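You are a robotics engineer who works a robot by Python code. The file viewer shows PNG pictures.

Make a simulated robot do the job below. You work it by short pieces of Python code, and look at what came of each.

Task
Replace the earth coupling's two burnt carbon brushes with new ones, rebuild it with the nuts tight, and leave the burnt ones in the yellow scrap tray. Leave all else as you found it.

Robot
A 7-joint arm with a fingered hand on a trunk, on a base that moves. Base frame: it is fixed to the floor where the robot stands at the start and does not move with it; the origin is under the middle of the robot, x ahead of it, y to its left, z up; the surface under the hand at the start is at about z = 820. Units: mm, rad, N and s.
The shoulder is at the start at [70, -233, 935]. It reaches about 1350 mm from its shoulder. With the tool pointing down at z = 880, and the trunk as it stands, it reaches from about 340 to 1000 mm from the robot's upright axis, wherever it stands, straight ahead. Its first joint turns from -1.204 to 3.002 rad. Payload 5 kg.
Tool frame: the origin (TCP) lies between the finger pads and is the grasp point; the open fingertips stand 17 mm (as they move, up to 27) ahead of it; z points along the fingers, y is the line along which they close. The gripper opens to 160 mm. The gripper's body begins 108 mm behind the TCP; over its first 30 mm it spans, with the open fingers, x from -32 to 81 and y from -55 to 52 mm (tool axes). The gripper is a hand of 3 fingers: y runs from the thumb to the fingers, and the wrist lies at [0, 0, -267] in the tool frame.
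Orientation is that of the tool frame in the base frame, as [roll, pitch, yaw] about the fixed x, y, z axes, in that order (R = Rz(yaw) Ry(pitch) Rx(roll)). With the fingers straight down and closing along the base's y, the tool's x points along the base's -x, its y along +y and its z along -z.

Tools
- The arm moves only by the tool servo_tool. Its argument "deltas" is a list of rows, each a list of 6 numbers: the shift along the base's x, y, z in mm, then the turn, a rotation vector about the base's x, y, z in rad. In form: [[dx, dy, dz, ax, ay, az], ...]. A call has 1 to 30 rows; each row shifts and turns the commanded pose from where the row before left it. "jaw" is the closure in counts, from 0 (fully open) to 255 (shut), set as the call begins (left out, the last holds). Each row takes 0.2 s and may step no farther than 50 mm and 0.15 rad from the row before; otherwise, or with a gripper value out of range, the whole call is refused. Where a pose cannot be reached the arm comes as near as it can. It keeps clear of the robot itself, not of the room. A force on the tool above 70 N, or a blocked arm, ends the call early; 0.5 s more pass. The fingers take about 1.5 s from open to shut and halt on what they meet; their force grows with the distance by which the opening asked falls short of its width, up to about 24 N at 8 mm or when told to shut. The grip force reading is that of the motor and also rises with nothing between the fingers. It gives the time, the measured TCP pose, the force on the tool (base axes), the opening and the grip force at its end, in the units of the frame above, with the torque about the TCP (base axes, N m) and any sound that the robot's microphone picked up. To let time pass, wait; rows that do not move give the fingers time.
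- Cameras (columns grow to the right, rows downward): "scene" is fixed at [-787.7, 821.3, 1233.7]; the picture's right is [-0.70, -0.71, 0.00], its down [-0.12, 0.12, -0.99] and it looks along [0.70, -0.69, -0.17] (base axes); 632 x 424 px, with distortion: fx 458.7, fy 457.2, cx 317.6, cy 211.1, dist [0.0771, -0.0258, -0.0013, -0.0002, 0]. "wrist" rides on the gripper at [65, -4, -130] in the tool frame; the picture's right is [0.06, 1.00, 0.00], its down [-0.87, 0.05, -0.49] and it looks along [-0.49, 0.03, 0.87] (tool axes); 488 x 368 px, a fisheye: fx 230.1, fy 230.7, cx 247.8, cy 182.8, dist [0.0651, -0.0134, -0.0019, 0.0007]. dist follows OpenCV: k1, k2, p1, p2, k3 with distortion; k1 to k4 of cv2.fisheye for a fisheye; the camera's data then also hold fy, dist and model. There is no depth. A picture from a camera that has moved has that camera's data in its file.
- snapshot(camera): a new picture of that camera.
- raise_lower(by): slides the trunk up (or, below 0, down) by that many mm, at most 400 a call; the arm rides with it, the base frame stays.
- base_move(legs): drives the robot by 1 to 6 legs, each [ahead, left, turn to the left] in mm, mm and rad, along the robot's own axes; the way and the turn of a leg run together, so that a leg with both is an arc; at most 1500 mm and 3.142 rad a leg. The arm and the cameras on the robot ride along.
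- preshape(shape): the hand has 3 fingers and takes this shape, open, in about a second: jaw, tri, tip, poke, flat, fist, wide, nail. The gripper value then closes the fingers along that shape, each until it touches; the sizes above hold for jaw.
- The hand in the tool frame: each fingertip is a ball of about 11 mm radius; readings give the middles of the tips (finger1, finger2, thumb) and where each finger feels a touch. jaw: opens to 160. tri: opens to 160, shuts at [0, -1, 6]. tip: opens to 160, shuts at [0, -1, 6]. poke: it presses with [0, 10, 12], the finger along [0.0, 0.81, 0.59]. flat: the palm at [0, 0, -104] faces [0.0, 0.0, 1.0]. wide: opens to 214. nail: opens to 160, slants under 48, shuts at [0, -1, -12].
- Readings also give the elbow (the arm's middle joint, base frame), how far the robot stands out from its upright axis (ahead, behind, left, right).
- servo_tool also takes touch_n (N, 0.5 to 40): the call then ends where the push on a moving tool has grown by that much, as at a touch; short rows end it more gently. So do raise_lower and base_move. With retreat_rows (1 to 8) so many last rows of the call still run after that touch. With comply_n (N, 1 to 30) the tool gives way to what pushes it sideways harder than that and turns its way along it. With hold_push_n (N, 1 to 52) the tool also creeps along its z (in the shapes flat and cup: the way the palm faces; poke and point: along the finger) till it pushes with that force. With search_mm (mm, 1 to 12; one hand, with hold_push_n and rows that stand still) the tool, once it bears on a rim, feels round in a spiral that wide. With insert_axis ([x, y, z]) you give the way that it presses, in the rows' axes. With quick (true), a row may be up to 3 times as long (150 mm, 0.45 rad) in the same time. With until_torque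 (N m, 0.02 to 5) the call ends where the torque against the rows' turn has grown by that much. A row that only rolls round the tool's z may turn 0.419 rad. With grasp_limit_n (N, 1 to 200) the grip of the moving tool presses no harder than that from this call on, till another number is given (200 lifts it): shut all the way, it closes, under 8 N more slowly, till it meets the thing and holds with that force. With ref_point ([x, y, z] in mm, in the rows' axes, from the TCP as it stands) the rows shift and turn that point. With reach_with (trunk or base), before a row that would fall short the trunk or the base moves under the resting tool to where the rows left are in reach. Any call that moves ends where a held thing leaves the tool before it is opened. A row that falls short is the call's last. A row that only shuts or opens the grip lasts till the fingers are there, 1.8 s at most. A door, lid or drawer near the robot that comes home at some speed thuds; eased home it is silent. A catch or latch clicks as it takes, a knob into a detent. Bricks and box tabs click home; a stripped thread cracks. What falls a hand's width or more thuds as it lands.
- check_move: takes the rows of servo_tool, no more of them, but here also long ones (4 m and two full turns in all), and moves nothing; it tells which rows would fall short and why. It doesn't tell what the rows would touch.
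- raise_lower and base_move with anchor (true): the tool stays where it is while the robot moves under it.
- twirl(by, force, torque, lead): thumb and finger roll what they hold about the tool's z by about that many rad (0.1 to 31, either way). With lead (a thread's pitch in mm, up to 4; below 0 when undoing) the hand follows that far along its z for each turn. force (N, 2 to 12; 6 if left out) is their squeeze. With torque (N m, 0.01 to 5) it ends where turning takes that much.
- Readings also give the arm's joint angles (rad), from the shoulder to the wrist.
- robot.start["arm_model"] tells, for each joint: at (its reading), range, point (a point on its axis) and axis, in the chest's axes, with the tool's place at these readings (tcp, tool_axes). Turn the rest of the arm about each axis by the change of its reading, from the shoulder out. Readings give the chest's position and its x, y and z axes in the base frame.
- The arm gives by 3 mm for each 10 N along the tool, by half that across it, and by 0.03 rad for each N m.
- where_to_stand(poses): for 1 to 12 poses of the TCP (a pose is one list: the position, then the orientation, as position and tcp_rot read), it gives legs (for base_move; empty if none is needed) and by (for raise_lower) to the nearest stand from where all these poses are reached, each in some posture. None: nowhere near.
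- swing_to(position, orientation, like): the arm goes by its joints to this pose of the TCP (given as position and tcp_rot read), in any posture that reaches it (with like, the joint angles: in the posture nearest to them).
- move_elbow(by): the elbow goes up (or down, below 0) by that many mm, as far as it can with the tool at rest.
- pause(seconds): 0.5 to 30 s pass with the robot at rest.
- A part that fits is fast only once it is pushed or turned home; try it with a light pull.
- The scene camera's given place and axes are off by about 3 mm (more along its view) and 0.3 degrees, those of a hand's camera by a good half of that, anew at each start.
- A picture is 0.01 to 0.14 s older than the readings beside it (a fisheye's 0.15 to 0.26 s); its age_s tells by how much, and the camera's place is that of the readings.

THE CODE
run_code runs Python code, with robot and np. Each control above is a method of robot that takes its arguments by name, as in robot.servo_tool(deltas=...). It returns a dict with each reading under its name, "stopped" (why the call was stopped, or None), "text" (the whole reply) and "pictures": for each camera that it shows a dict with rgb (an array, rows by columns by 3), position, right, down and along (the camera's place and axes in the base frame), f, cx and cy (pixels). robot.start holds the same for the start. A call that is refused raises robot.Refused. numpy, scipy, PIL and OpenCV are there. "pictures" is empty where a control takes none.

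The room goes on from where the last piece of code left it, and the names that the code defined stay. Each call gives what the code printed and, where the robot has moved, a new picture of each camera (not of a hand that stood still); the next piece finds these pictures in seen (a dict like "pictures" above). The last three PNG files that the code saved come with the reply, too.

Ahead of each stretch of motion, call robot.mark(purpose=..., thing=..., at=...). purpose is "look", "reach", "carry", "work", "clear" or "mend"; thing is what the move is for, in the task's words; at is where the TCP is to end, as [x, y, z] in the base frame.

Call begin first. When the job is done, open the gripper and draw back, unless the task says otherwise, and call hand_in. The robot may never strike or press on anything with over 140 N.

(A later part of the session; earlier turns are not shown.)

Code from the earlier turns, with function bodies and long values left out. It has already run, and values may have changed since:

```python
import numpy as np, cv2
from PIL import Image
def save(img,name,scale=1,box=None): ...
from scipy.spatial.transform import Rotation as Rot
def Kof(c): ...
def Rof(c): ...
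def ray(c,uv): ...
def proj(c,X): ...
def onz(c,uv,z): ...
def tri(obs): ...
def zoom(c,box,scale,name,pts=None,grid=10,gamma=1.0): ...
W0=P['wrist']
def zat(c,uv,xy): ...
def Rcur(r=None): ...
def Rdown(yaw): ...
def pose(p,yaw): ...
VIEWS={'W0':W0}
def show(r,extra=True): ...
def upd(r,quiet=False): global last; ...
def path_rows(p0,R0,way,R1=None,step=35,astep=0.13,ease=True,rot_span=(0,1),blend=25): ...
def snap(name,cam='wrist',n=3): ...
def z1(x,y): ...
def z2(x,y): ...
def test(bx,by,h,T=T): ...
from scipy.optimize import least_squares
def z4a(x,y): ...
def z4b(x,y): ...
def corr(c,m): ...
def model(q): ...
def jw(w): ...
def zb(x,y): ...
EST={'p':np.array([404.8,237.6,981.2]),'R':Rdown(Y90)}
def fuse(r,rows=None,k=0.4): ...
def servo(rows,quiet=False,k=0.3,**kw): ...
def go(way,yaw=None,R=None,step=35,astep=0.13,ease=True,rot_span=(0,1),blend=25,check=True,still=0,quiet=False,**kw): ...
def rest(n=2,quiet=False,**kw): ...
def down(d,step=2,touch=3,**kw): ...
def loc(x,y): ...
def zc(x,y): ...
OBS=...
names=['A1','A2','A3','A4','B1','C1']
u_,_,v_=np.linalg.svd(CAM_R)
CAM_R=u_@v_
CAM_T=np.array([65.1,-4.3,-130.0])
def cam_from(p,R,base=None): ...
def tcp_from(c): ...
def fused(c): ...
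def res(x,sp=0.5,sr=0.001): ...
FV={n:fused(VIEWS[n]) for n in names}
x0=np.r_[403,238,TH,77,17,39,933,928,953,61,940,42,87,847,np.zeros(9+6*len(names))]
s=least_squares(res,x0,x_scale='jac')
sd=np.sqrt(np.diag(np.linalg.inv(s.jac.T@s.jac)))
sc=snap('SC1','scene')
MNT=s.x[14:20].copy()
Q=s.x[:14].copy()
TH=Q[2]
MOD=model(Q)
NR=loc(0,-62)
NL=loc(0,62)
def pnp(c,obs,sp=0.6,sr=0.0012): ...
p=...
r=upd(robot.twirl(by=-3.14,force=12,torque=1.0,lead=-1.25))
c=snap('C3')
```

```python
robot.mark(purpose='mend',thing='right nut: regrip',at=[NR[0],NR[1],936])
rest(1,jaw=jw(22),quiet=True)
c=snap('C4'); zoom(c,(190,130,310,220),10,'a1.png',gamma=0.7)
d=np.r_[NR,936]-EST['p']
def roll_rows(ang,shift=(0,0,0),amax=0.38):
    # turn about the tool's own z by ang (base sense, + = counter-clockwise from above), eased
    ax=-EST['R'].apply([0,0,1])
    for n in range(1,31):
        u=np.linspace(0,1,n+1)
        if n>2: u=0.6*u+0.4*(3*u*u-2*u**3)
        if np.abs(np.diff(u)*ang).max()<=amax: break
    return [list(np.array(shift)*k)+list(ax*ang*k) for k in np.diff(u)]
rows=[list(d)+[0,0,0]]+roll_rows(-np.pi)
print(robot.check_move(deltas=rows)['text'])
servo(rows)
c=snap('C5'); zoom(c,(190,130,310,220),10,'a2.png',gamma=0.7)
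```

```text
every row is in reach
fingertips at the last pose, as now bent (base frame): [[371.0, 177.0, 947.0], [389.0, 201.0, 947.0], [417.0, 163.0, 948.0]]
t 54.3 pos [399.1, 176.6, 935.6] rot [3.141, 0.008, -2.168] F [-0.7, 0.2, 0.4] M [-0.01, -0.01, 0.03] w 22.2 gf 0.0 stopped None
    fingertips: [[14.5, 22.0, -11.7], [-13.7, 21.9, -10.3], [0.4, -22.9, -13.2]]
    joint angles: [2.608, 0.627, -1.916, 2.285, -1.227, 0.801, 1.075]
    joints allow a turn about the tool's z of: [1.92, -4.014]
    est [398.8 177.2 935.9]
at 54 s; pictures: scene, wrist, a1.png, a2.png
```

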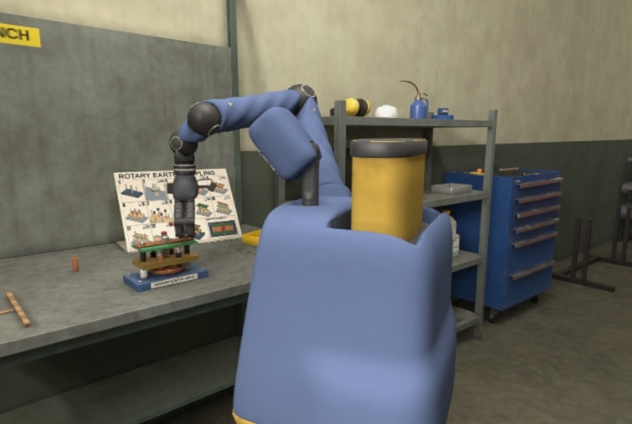

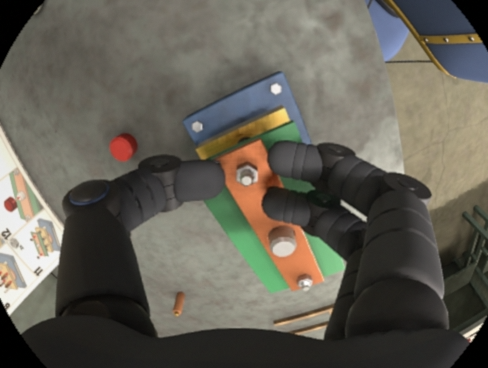

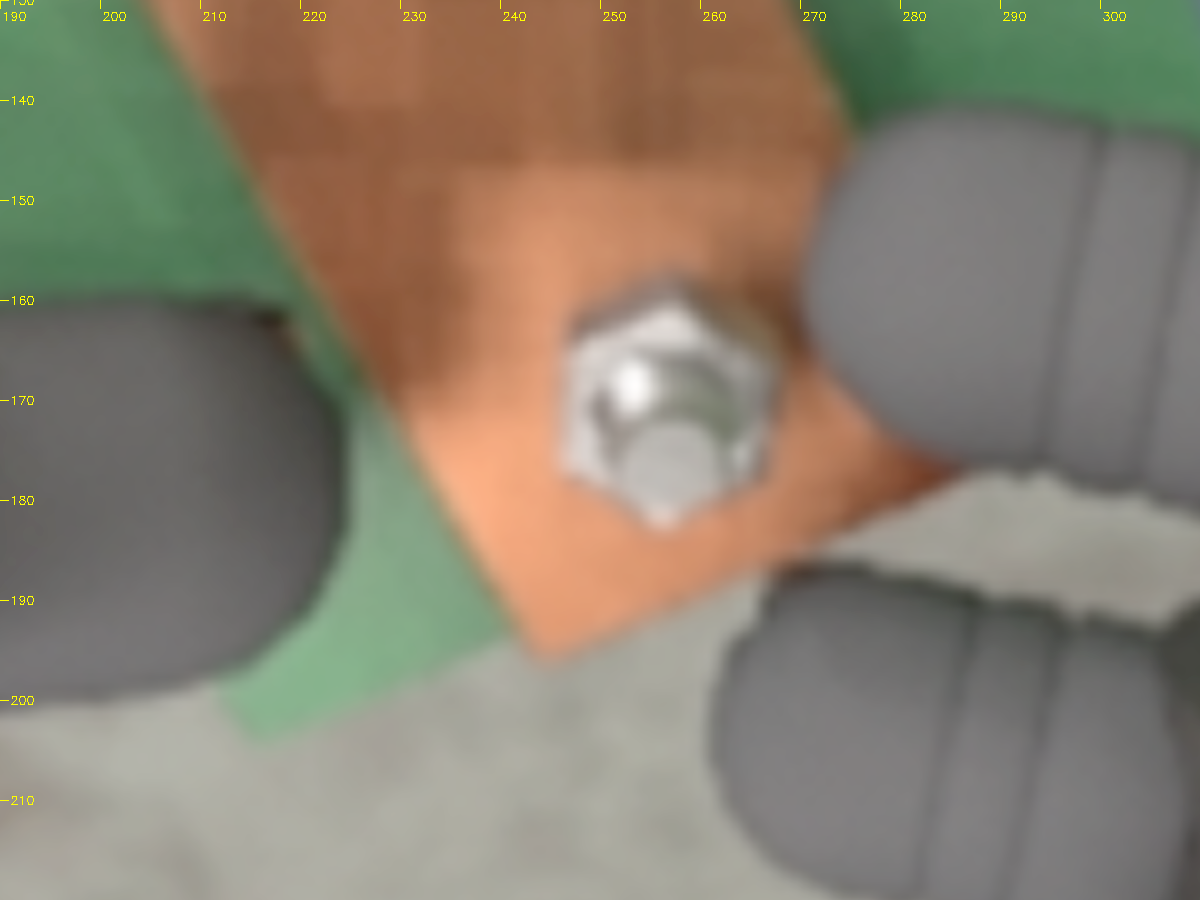

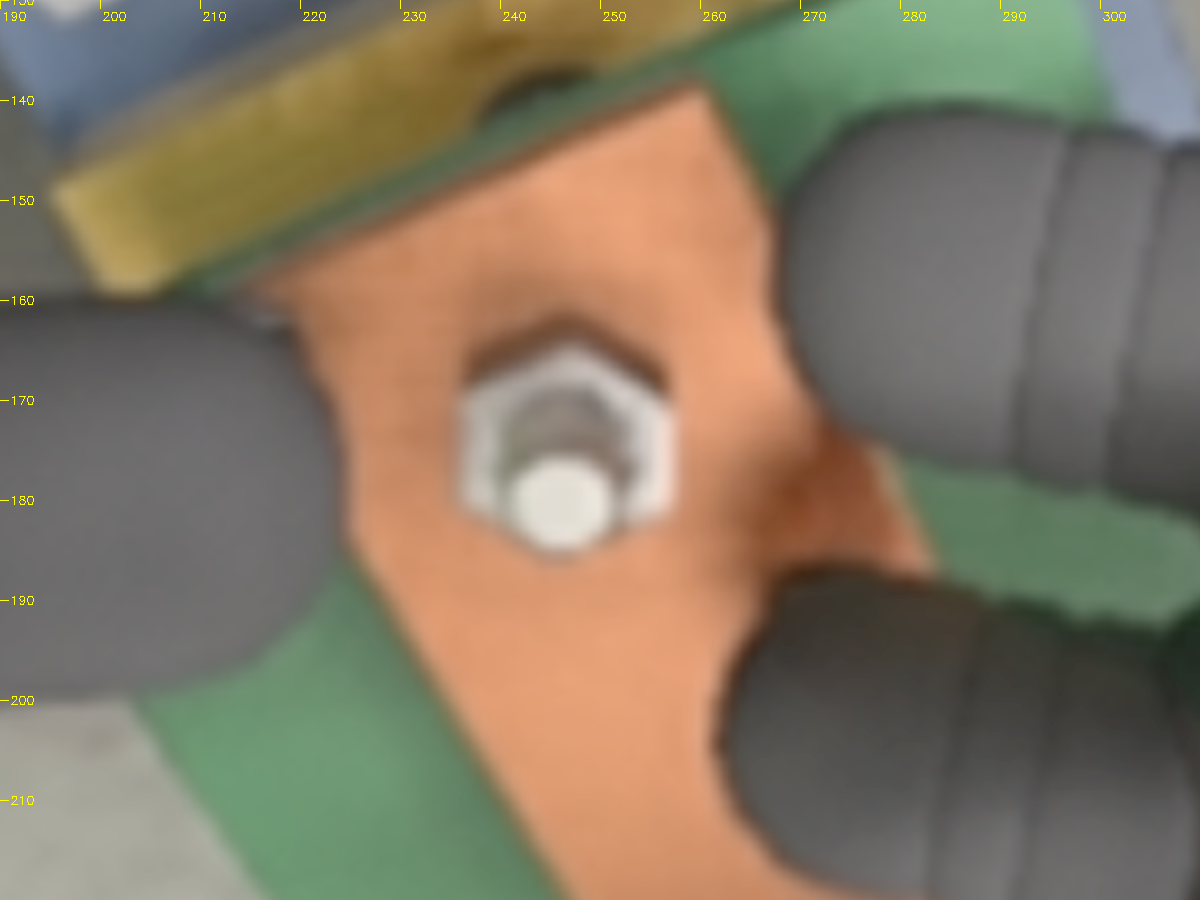

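```python
def overlay(c,box,scale,name,keys=None,extra=None,gamma=0.8):
    pts=list(proj(c,[MOD[k] for k in (keys or MOD)]))
    if extra is not None: pts+=list(proj(c,extra))
    zoom(c,box,scale,name,pts=pts,gamma=gamma)
zoom(VIEWS['C2'],(170,60,350,305),5,'a1.png')
zoom(VIEWS['C5'],(170,60,350,305),5,'a2.png')
for k in ('C2','C3','C4','C5'): print(k,tcp_from(VIEWS[k])[0],VIEWS[k]['tcp'])
```

```text
C2 [398.2 178.2 930.6] [398.  179.2 929.6]
C3 [392.6 180.8 934.6] [392.6 181.2 934.8]
C4 [392.6 180.7 934.3] [392.2 181.4 934.4]
C5 [397.1 176.2 936. ] [399.1 176.6 935.6]
at 54 s; pictures: a1.png, a2.png
```

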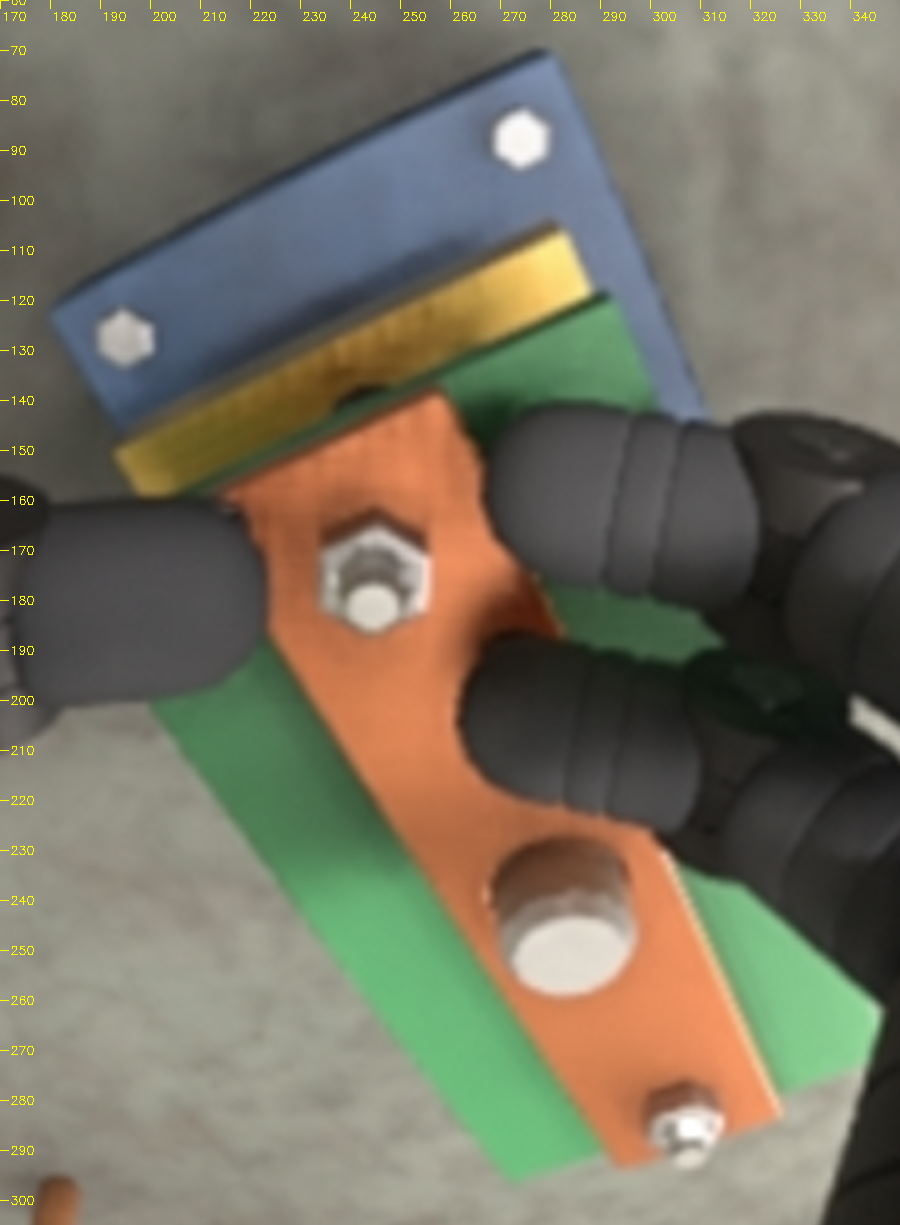

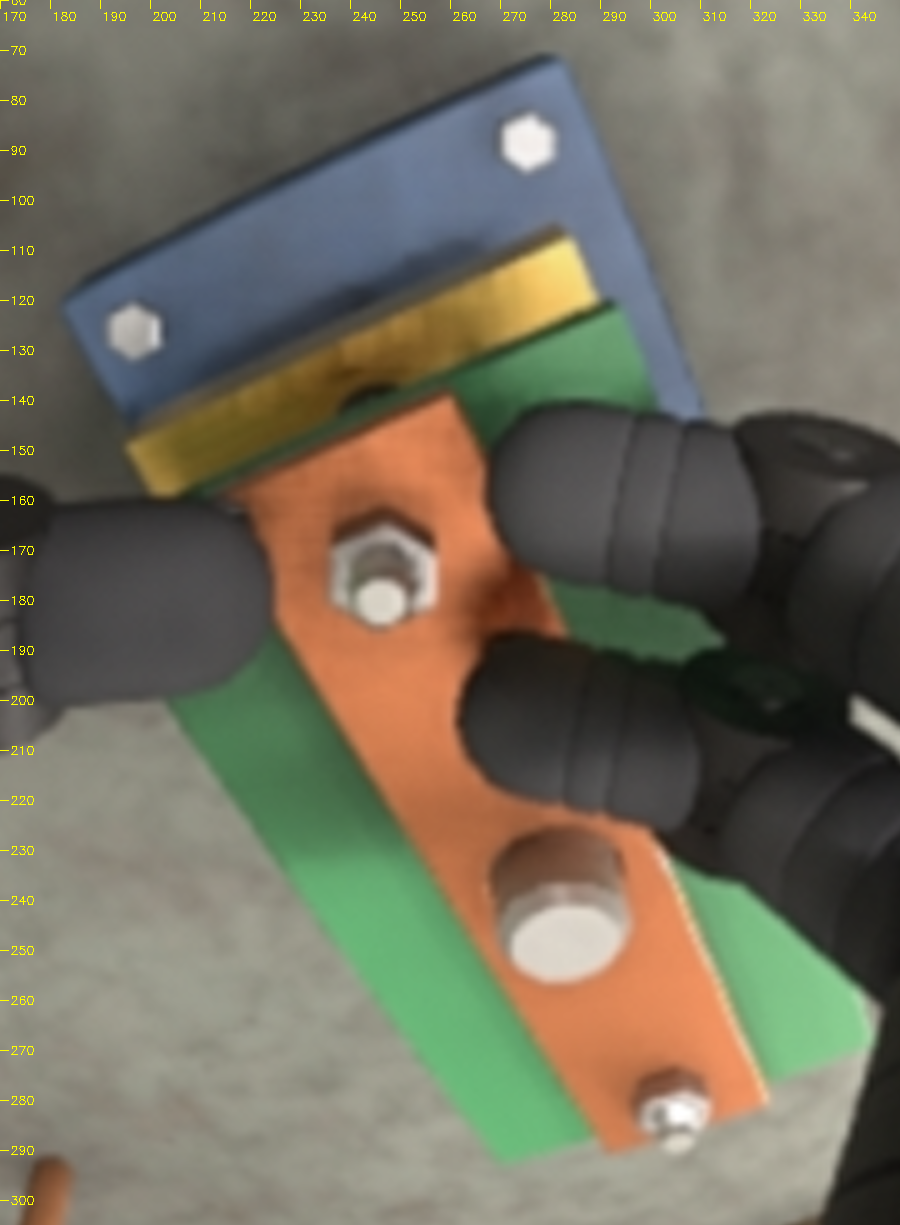

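```python
def z5(x,y): return (170+x/5,60+y/5)
OBS+=[('C2',k,z5(*p)) for k,p in {'strap_fr':(442,393),'green_fr':(611,302),'bolt_br':(126,340),'bolt_fr':(522,140),'nutR':(376,577),'strap_bl':(618,1169),'strap_fl':(783,1114),'green_bl':(516,1181),'nutL':(686,1130)}.items()]
OBS+=[('C5',k,z5(*p)) for k,p in {'strap_fr':(453,395),'green_fr':(617,309),'bolt_br':(135,333),'bolt_fr':(528,143),'nutR':(384,573),'strap_bl':(608,1154),'strap_fl':(769,1102),'green_bl':(506,1164),'nutL':(675,1114)}.items()]
names=['A1','A2','A3','A4','B1','C1','C2','C5']
FV={n:fused(VIEWS[n]) for n in names}
x0=np.r_[Q,MNT,np.zeros(3+6*len(names))]
s=least_squares(res,x0,x_scale='jac'); sd=np.sqrt(np.diag(np.linalg.inv(s.jac.T@s.jac)))
print('cost',s.cost,len(OBS)*2); print(s.x[:14].round(3).tolist()); print(sd[:14].round(2).tolist()); print(s.x[14:23].round(4).tolist()); print(sd[14:23].round(4).tolist())
for n,dv in zip(names,s.x[23:].reshape(-1,6)): print(n,dv.round(4).tolist(),tcp_from(corr(FV[n],dv))[0])
rr=res(s.x)[:2*len(OBS)].reshape(-1,2)*0.3
print([(o[0],o[1],e.round(1).tolist()) for o,e in zip(OBS,rr) if np.abs(e).max()>0.6])
```

```text
cost 126.52457366327451 174
[403.198, 239.723, -0.075, 77.862, 16.974, 39.806, 933.152, 928.464, 953.21, 62.115, 939.056, 42.056, 87.976, 846.693]
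[0.46, 0.47, 0.0, 0.3, 0.08, 0.17, 1.67, 1.69, 1.66, 0.24, 1.66, 0.22, 0.39, 1.96]
[2.1198, 0.7529, 0.3903, 0.0011, -0.0005, -0.0002, -0.4659, 0.5894, 0.003]
[0.5058, 0.8744, 1.3334, 0.0014, 0.0016, 0.0023, 0.6517, 0.6383, 0.0012]
A1 [-0.592, 0.2411, 1.0814, 0.0008, 0.0005, 0.0004] [ 488.5  235.1 1050.3]
A2 [0.5743, -1.106, 0.473, -0.0004, -0.0, -0.0002] [ 405.9  245.4 1010. ]
A3 [0.583, 0.2526, -0.1267, 0.0002, -0.0, -0.0009] [ 406.4  241.6 1010.4]
A4 [0.204, 0.5503, -0.5282, 0.0001, 0.0002, -0.0016] [400.9 237.4 985.7]
B1 [0.6261, -0.0018, 0.6051, 0.0001, 0.0003, -0.0017] [405.5 238.4 951.9]
C1 [0.2794, 0.445, 0.447, 0.0001, 0.0, -0.0005] [399.6 177.2 960.4]
C2 [-0.699, 0.0799, -1.6309, -0.0004, 0.0008, -0.0008] [398.4 177.6 931.5]
C5 [-0.7403, -0.3775, -0.2774, -0.0003, -0.0018, 0.0052] [398.3 175.7 935.8]
[('A4', 'green_fl', [-0.3, 0.8]), ('B1', 'green_fl', [-0.6, -0.3]), ('C2', 'green_fr', [0.7, -0.3]), ('C2', 'nutR', [-0.6, 0.7]), ('C2', 'green_bl', [-0.9, 0.2]), ('C5', 'strap_fr', [-0.8, 0.0]), ('C5', 'nutR', [-0.8, 0.7]), ('C5', 'strap_bl', [1.1, -0.3]), ('C5', 'strap_fl', [1.2, -0.4])]
at 54 s; pictures: none, as the robot has not moved
```

```python
MNT=np.array([2.2,0.8,0.4,0.0009,-0.0005,0.0003]); Q[:2]=[403.15,239.5]; Q[2]=-0.072; Q[6]=933.3; Q[7]=928.5; Q[8]=953.4; Q[9]=62; Q[10]=939.4; Q[13]=846.8
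C=Q[:2].copy(); TH=Q[2]; Y90=np.pi/2+TH; MOD=model(Q); NR=loc(0,-62); NL=loc(0,62)
EST['p']=np.array([398.4,176.2,935.8])
OFF=np.array([7.5,-0.2,0])
def tcp_for(xy,yaw,z,off=None):
    o=Rdown(yaw).apply(OFF if off is None else off); return np.array([xy[0]-o[0],xy[1]-o[1],z])
def yaw_now():
    x=EST['R'].apply([-1,0,0]); return np.arctan2(x[1],x[0])
Y0=TH-np.radians(30)
robot.mark(purpose='mend',thing='right nut: pinch with thumb and one finger',at=list(tcp_for(NR,Y0,931.5)))
go([tcp_for(NR,Y0,935)],yaw=Y0,jaw=jw(26),astep=0.148,quiet=True)
c=snap('C6'); zoom(c,(190,120,310,220),9,'a1.png',gamma=0.7)
down(6,step=1,touch=2)
c=snap('C7'); zoom(c,(190,120,310,220),9,'a2.png',gamma=0.7)
cc=corr(fused(c),MNT); print(proj(cc,[MOD['nutR']]), proj(cc,[cc['position']*0+tcp_from(fused(c))[0]+tcp_from(fused(c))[1].apply([7.5,0,-8.4])]))
```

```text
t 59.1 pos [405.0, 175.6, 929.9] rot [3.14, 0.002, 2.545] F [0.8, 1.0, 4.7] M [0.02, 0.07, -0.02] w 25.1 gf 0.1 stopped None
    fingertips: [[14.7, 23.9, -12.0], [-14.6, 23.8, -12.0], [0.1, -24.6, -12.8]]
    joint angles: [2.602, 0.621, -1.934, 2.278, -1.23, 0.791, 2.627]
    joints allow a turn about the tool's z of: [0.349, -5.585]
    est [405.3 174.4 929.6]
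[[243.1 166.4]] [[245.2 165. ]]
at 59 s; pictures: scene, wrist, a1.png, a2.png
```

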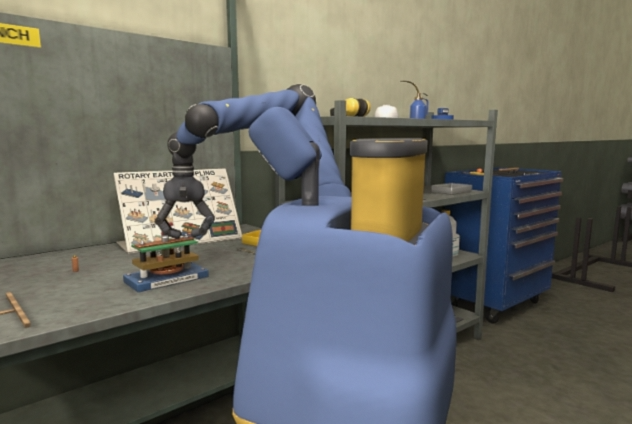

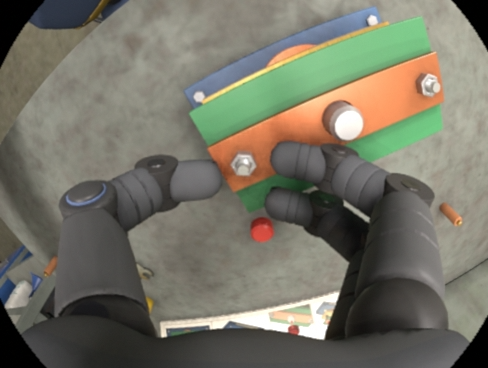

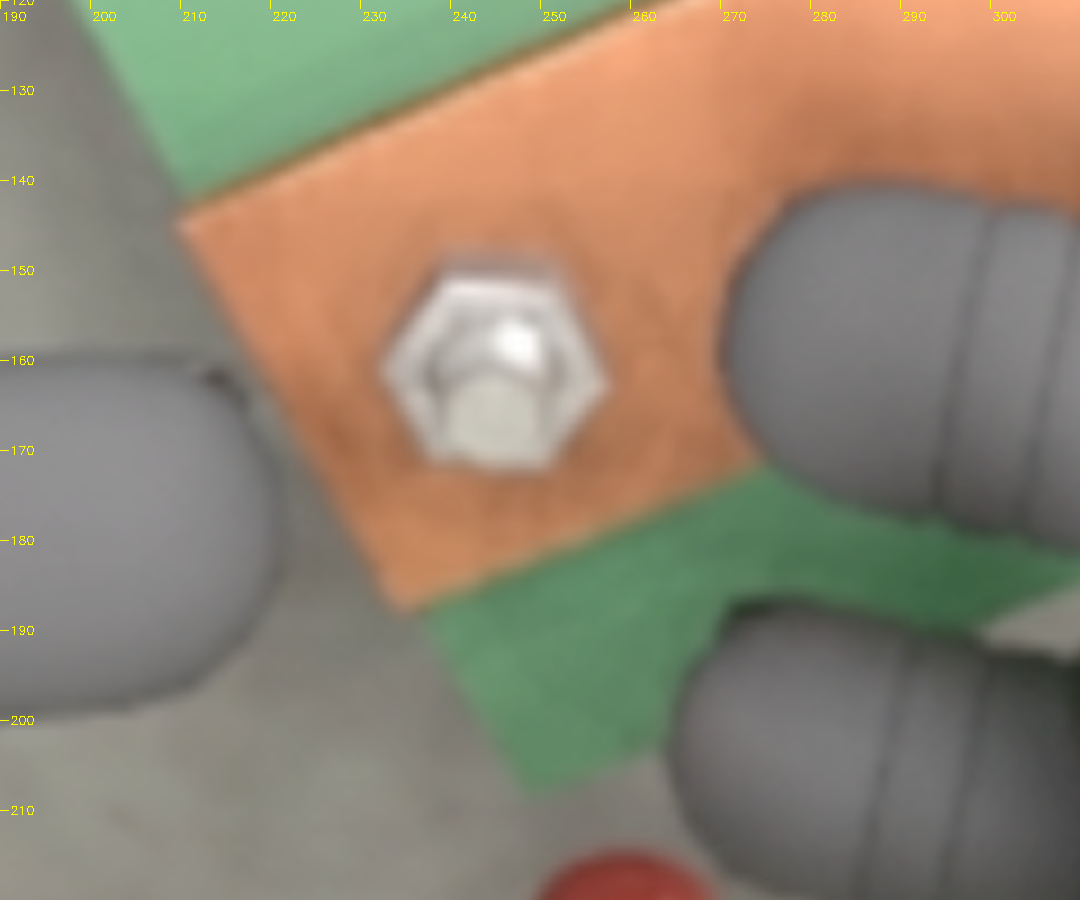

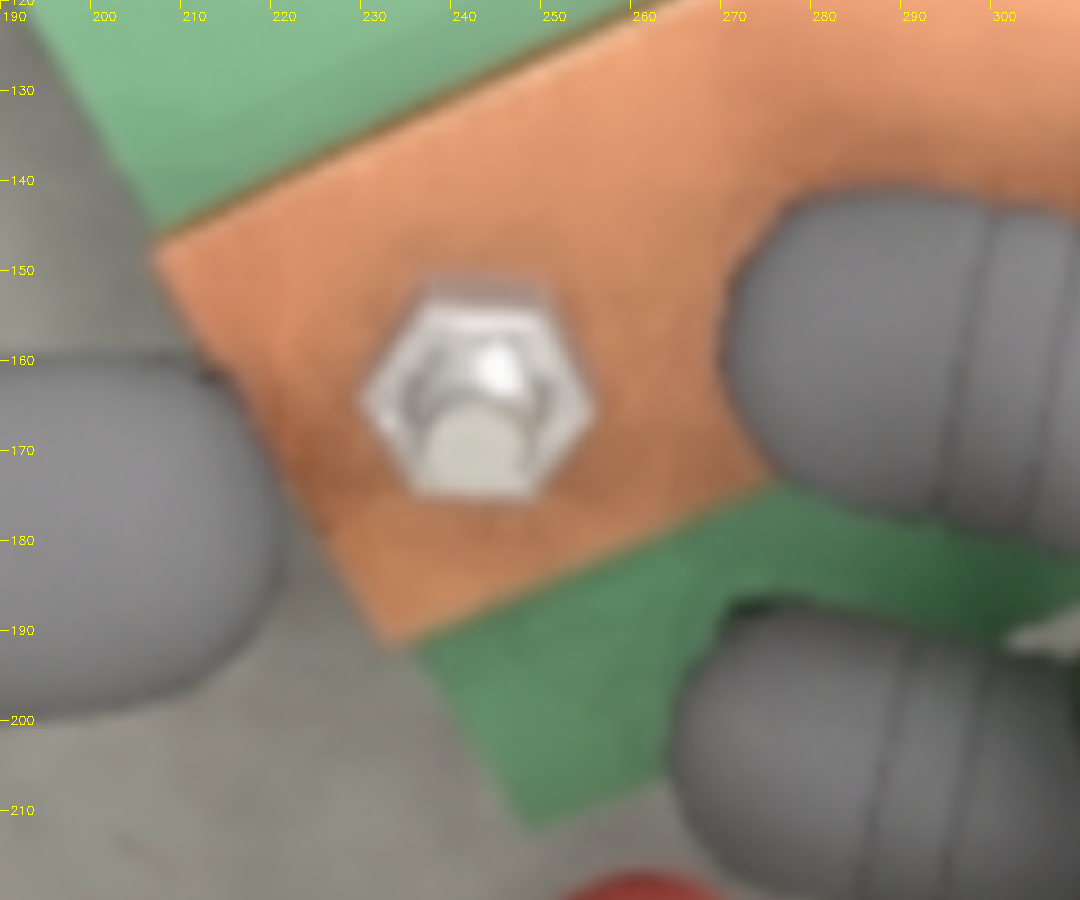

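```python
CT=corr(cam_from([0,0,0],Rot.identity()),MNT)   # camera in tool frame
def in_tool(uv,z): return onz(CT,[uv],z)[0]
def tool2px(p): return proj(CT,p)
print(in_tool((243,164.8),-8.5))
d=EST['R'].apply(np.r_[in_tool((243,164.8),-8.5)[:2]-OFF[:2],0])+[0,0,1.2]
servo([list(d)+[0,0,0],[0]*6],quiet=True)
rest(1,jaw=255,grasp_limit_n=20)
c=snap('C8'); zoom(c,(190,120,310,220),9,'a2.png',gamma=0.7)
```

```text
[ 7.6 -1.3 -8.5]
t 61.6 pos [403.6, 172.0, 932.1] rot [3.141, 0.004, 2.548] F [-3.0, -6.2, 6.8] M [0.11, 0.04, 0.06] w 0.1 gf 20.5 stopped None
    mean force: [-0.95, -1.19, 3.13]
    fingertips: [[15.0, 11.5, -10.2], [-14.9, -0.3, -16.2], [0.0, -10.3, -15.6]]
    touch: [[9.3, 6.0, -1.7], -, [6.5, -0.9, -6.1]]
    joint angles: [2.606, 0.625, -1.934, 2.281, -1.234, 0.796, 2.623]
    joints allow a turn about the tool's z of: [0.349, -5.585]
    est [404.2 173.2 931.1]
at 62 s; pictures: scene, wrist, a2.png
```

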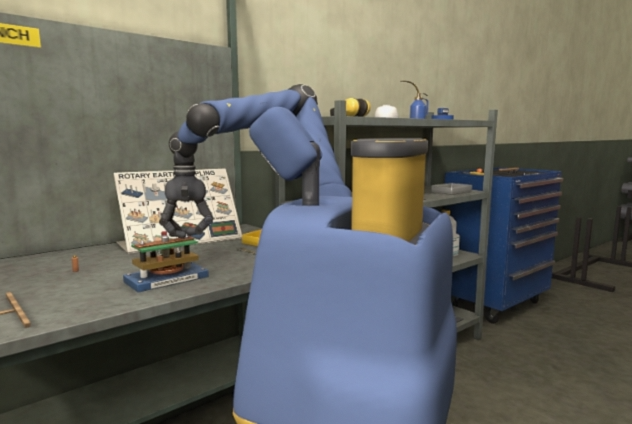

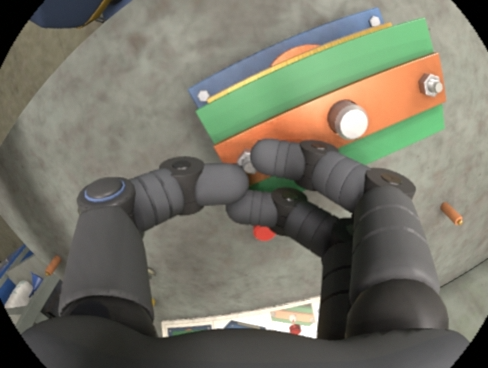

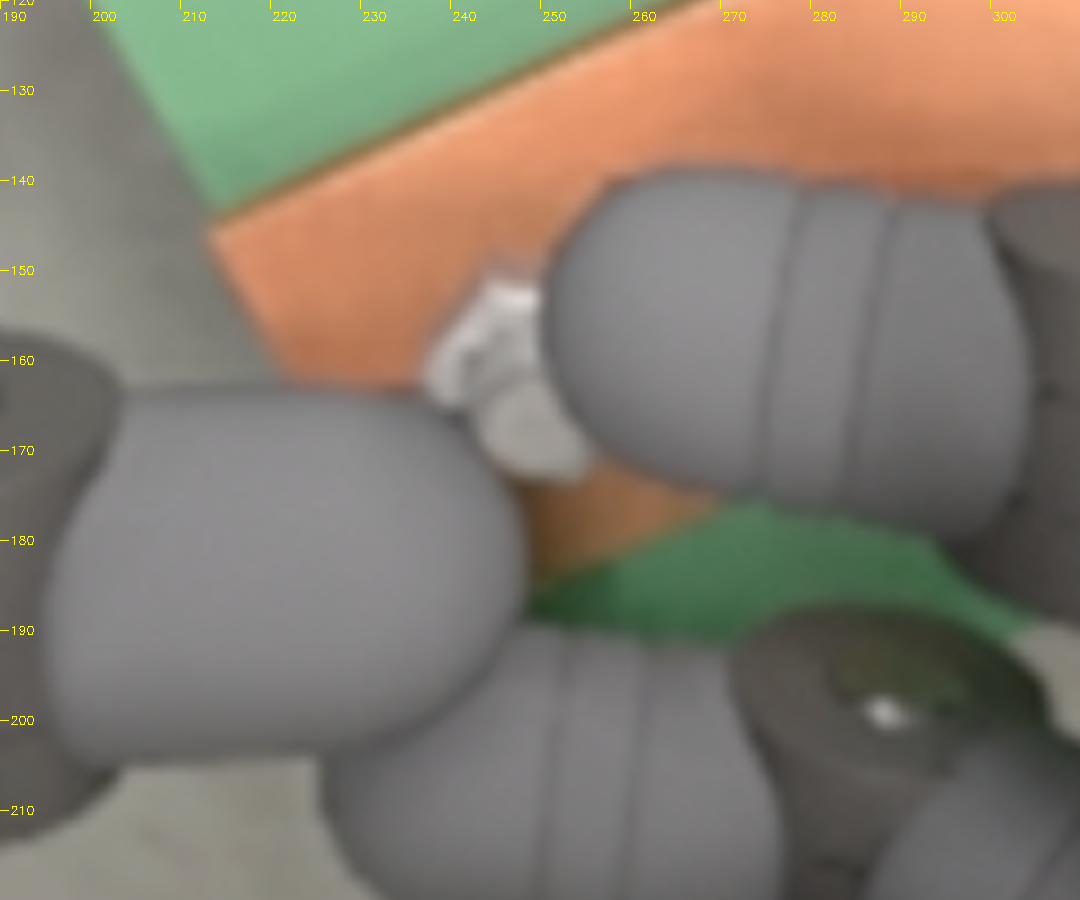

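```python
robot.mark(purpose='mend',thing='right nut: regrip in the fingertip shape',at=list(tcp_for(NR,Y0,950)))
rest(1,jaw=jw(26),quiet=True)
EST['p']=np.r_[tcp_for(NR,Y0,0)[:2],930.9]
go([tcp_for(NR,Y0,972)],yaw=Y0,step=20,quiet=True)
upd(robot.preshape(shape='tip'),True)
go([tcp_for(NR,Y0,956)],yaw=Y0,jaw=jw(24),step=3.5,still=2)
c=snap('C9'); zoom(c,(190,110,310,210),9,'a2.png',gamma=0.7,pts=tool2px([[7.5,0,EST['p'][2]-939.4]]))
```

```text
t 68.4 pos [405.5, 173.9, 954.3] rot [3.139, 0.0, 2.545] F [-0.3, 0.2, 0.2] M [-0.01, -0.03, 0.01] w 35.1 gf 1.2 stopped None
    mean force: [0.35, -0.23, 0.02]
    fingertips: [[14.9, 24.7, 7.8], [-14.7, 24.6, 7.4], [0.6, -35.1, 5.2]]
    joint angles: [2.627, 0.621, -1.922, 2.248, -1.265, 0.836, 2.592]
    joints allow a turn about the tool's z of: [0.349, -5.585]
    est [405.2 173.7 955.5]
at 69 s; pictures: scene, wrist, a2.png
```

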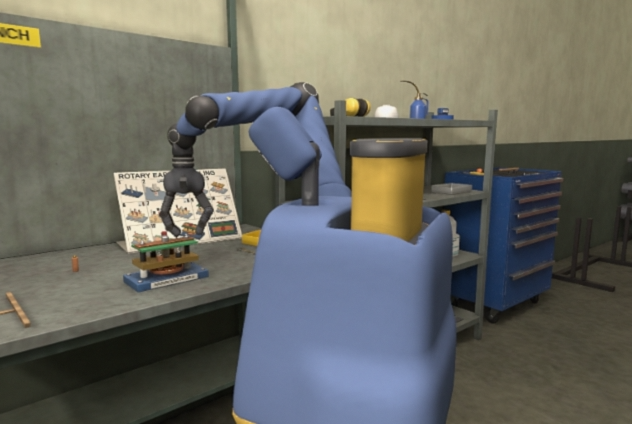

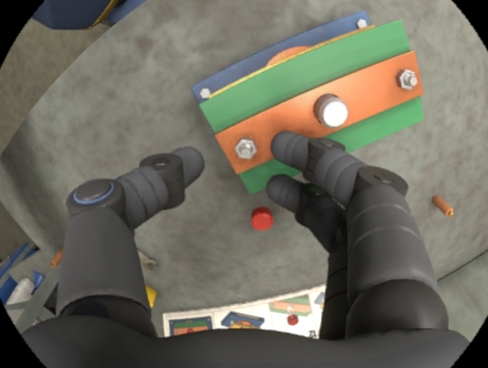

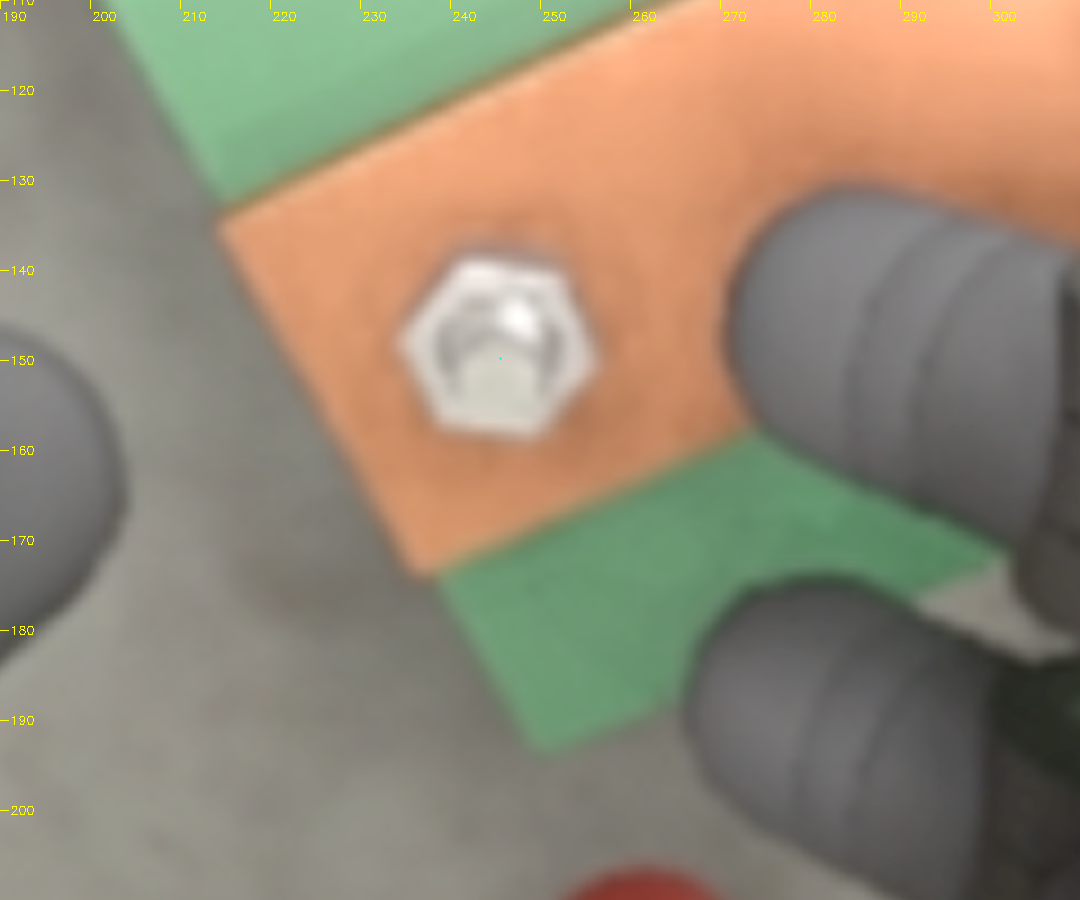

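```python
servo([[0,0,-1,0,0,0]]*4+[[0]*6]*2,jaw=jw(20))
```

```text
t 69.9 pos [405.6, 173.3, 950.8] rot [3.139, 0.0, 2.545] F [-0.2, -0.5, -0.6] M [0.01, -0.01, 0.0] w 20.5 gf 0.0 stopped None
    mean force: [-0.21, -0.17, -0.29]
    fingertips: [[15.1, 21.3, 6.5], [-15.3, 20.9, 5.6], [0.0, -21.7, 4.9]]
    joint angles: [2.62, 0.623, -1.92, 2.253, -1.262, 0.829, 2.597]
    joints allow a turn about the tool's z of: [0.349, -5.585]
    est [405.3 173.6 951.3]
at 70 s; pictures: scene, wrist
```

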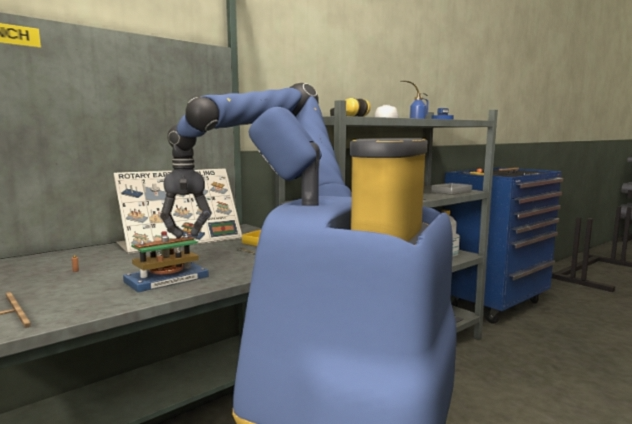

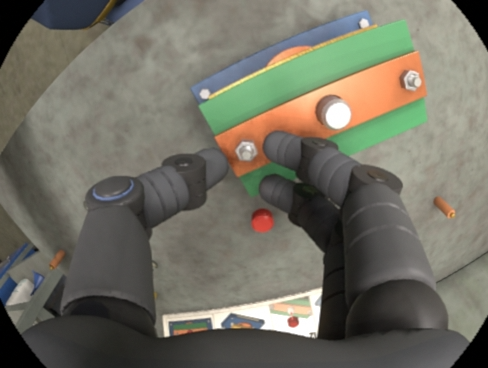

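```python
servo([[0,0,-0.8,0,0,0]]*2+[[0]*6]*3)
rest(1,jaw=255,grasp_limit_n=16)
c=snap('C10'); zoom(c,(190,110,310,210),9,'a2.png',gamma=0.7)
```

```text
t 71.0 pos [406.0, 173.3, 950.5] rot [3.139, 0.0, 2.545] F [0.6, 0.4, 2.8] M [0.05, 0.0, -0.01] w 20.8 gf 0.0 stopped None
    mean force: [0.16, 0.41, 1.58]
    fingertips: [[15.1, 21.3, 6.5], [-15.3, 20.9, 5.6], [0.0, -21.7, 4.9]]
    joint angles: [2.62, 0.625, -1.92, 2.253, -1.262, 0.827, 2.597]
    joints allow a turn about the tool's z of: [0.349, -5.585]
    est [405.5 173.5 949.9]
t 72.3 pos [405.4, 174.0, 950.0] rot [3.139, 0.0, 2.545] F [-0.4, 2.2, -0.7] M [0.02, -0.04, -0.04] w 0.7 gf 16.2 stopped None
    mean force: [-0.17, 0.69, 1.88]
    fingertips: [[15.4, 8.6, 7.0], [-15.5, 6.3, 6.2], [-0.5, -13.5, 3.7]]
    touch: [[9.9, 3.0, 8.0], -, -]
    joint angles: [2.62, 0.625, -1.92, 2.253, -1.26, 0.827, 2.597]
    joints allow a turn about the tool's z of: [0.349, -5.585]
    est [405.5 173.6 949.9]
at 72 s; pictures: scene, wrist, a2.png
```

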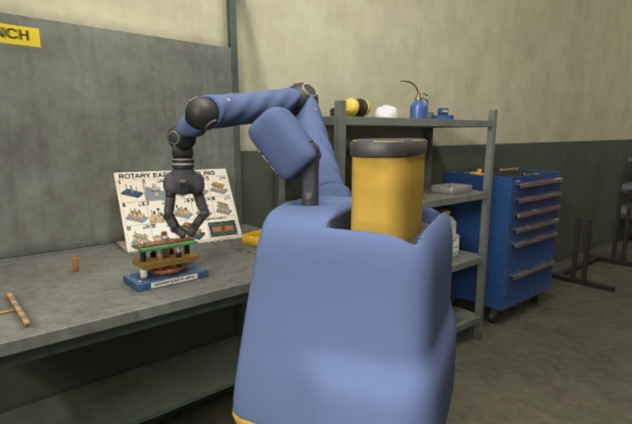

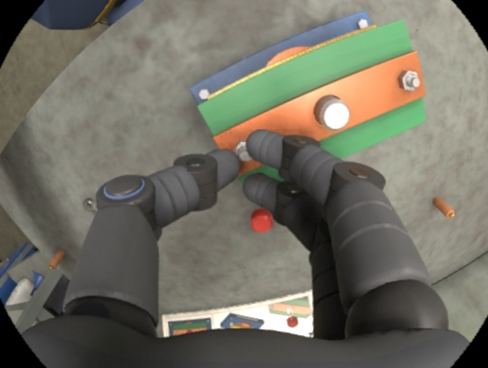

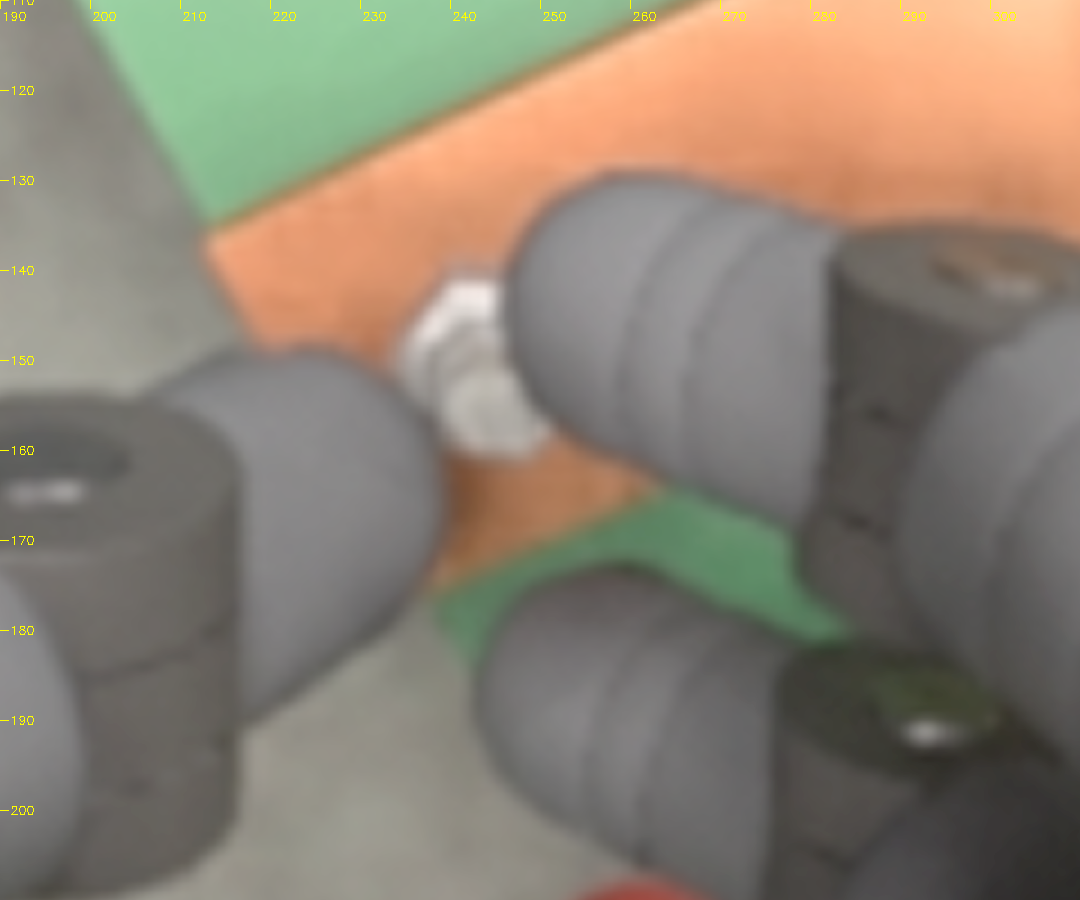

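```python
def orbit_rows(ang,centre,dz=0,amax=0.148,ease=True,p=None):
    p=np.array(EST['p'] if p is None else p,float)
    for n in range(1,200):
        u=np.linspace(0,1,n+1)
        if ease and n>2: u=0.8*u+0.2*(3*u*u-2*u**3)
        if np.abs(np.diff(u)*ang).max()<=amax: break
    c3=np.array([centre[0],centre[1],p[2]])
    Pn=np.array([c3+Rot.from_euler('z',a*ang).apply(p-c3)+[0,0,dz*a] for a in u])
    return [list(d)+[0,0,k*ang] for d,k in zip(np.diff(Pn,axis=0),np.diff(u))]
robot.mark(purpose='work',thing='right nut: undo',at=list(tcp_for(NR,Y0+0.5,950)))
ctr=(EST['p']+EST['R'].apply(OFF))[:2]
servo(orbit_rows(0.5,ctr,0.1,amax=0.08)+[[0]*6]*2,until_torque=0.6)
c=snap('C11'); zoom(c,(190,110,310,210),9,'a2.png',gamma=0.7)
```

```text
t 74.3 pos [407.4, 177.9, 951.8] rot [3.139, -0.006, 3.043] F [7.5, -1.0, 4.8] M [0.07, -0.07, -0.04] w 0.0 gf 15.7 stopped None
    mean force: [6.42, -1.22, 4.56]
    fingertips: [[15.4, 8.8, 6.5], [-14.5, 3.0, 3.7], [0.2, -7.6, 3.1]]
    touch: [[12.1, 5.9, 17.6], -, [3.5, -3.2, 6.9]]
    joint angles: [2.634, 0.613, -1.943, 2.244, -1.239, 0.834, 2.1]
    joints allow a turn about the tool's z of: [0.873, -5.061]
    est [406.9 177.4 950.6]
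at 74 s; pictures: scene, wrist, a2.png
```

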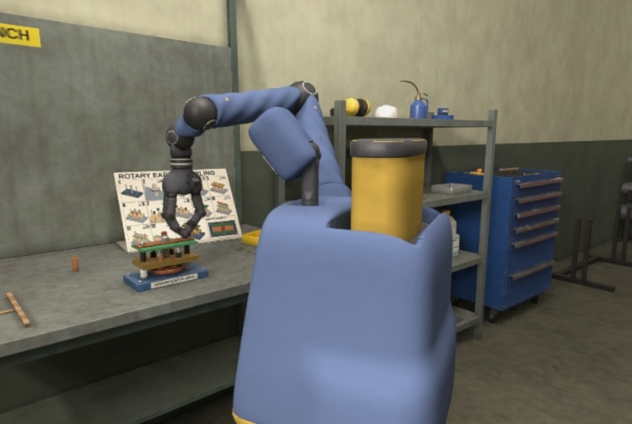

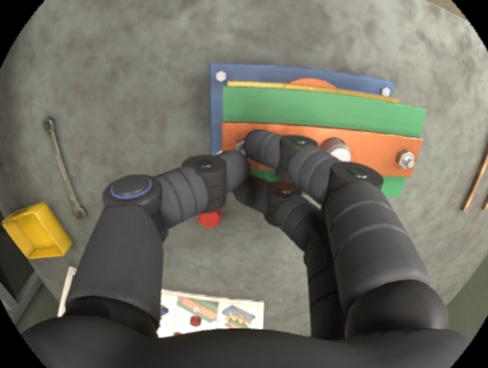

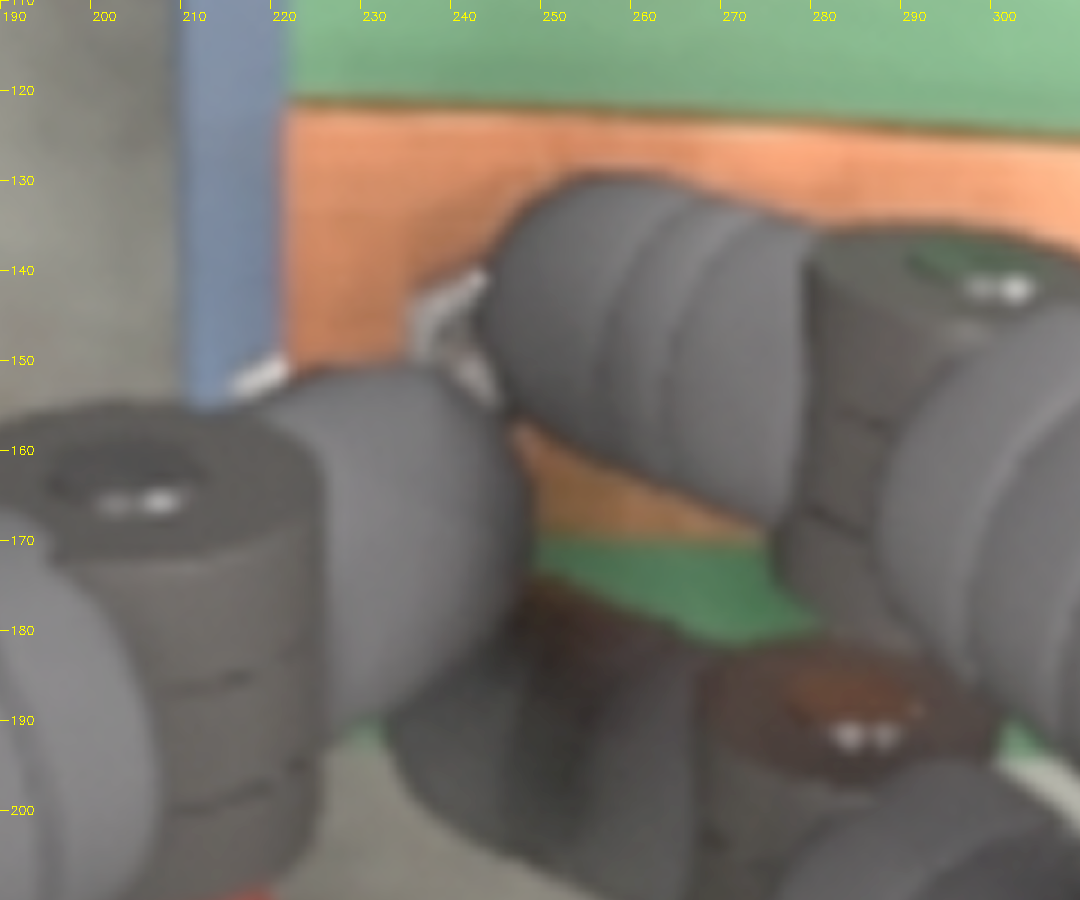

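```python
def ortho(c,ctr,z,half,res_,name=None,ang=0,gamma=0.8,grid=10,pts=None):
    # top view: picture right = -y, up = +x (as seen by the robot), turned by ang
    hx,hy=half; n=int(2*hy/res_); m=int(2*hx/res_)
    a=(np.arange(n)-n/2)*res_; b=(np.arange(m)-m/2)*res_
    A,B=np.meshgrid(a,b); L=np.stack([-B,-A,0*A],-1).reshape(-1,3)
    Xw=Rot.from_euler('z',ang).apply(L)+[ctr[0],ctr[1],z]
    uv=proj(c,Xw).reshape(m,n,2).astype(np.float32)
    im=cv2.remap(c['rgb'],uv[...,0],uv[...,1],cv2.INTER_CUBIC)
    im=(255*(im/255.)**gamma).astype(np.uint8)
    if grid:
        for v in np.arange(-hy//grid*grid,hy+1,grid):
            X_=int(n/2-v/res_); cv2.line(im,(X_,0),(X_,8),(255,255,0),1); cv2.putText(im,'%d'%v,(X_+2,20),0,0.4,(255,255,0),1)
        for v in np.arange(-hx//grid*grid,hx+1,grid):
            Y_=int(m/2-v/res_); cv2.line(im,(0,Y_),(8,Y_),(255,255,0),1); cv2.putText(im,'%d'%v,(10,Y_+4),0,0.4,(255,255,0),1)
    if pts is not None:
        for p in pts:
            l=Rot.from_euler('z',-ang).apply([p[0]-ctr[0],p[1]-ctr[1],0]); cv2.circle(im,(int(round(n/2-l[1]/res_)),int(round(m/2-l[0]/res_))),1,(0,255,255),-1)
    if name: Image.fromarray(im).save(name)
    return im
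def CV(n): 
    c=VIEWS[n]; return corr(fused(c) if 'tcp' in c else c,MNT)
ims=[ortho(CV(n),(455,-102),823,(105,35),0.2) for n in ('A1','A2','C11','B6')]
Image.fromarray(np.hstack(ims)).save('a1.png')
```

```text
at 74 s; pictures: a1.png
```

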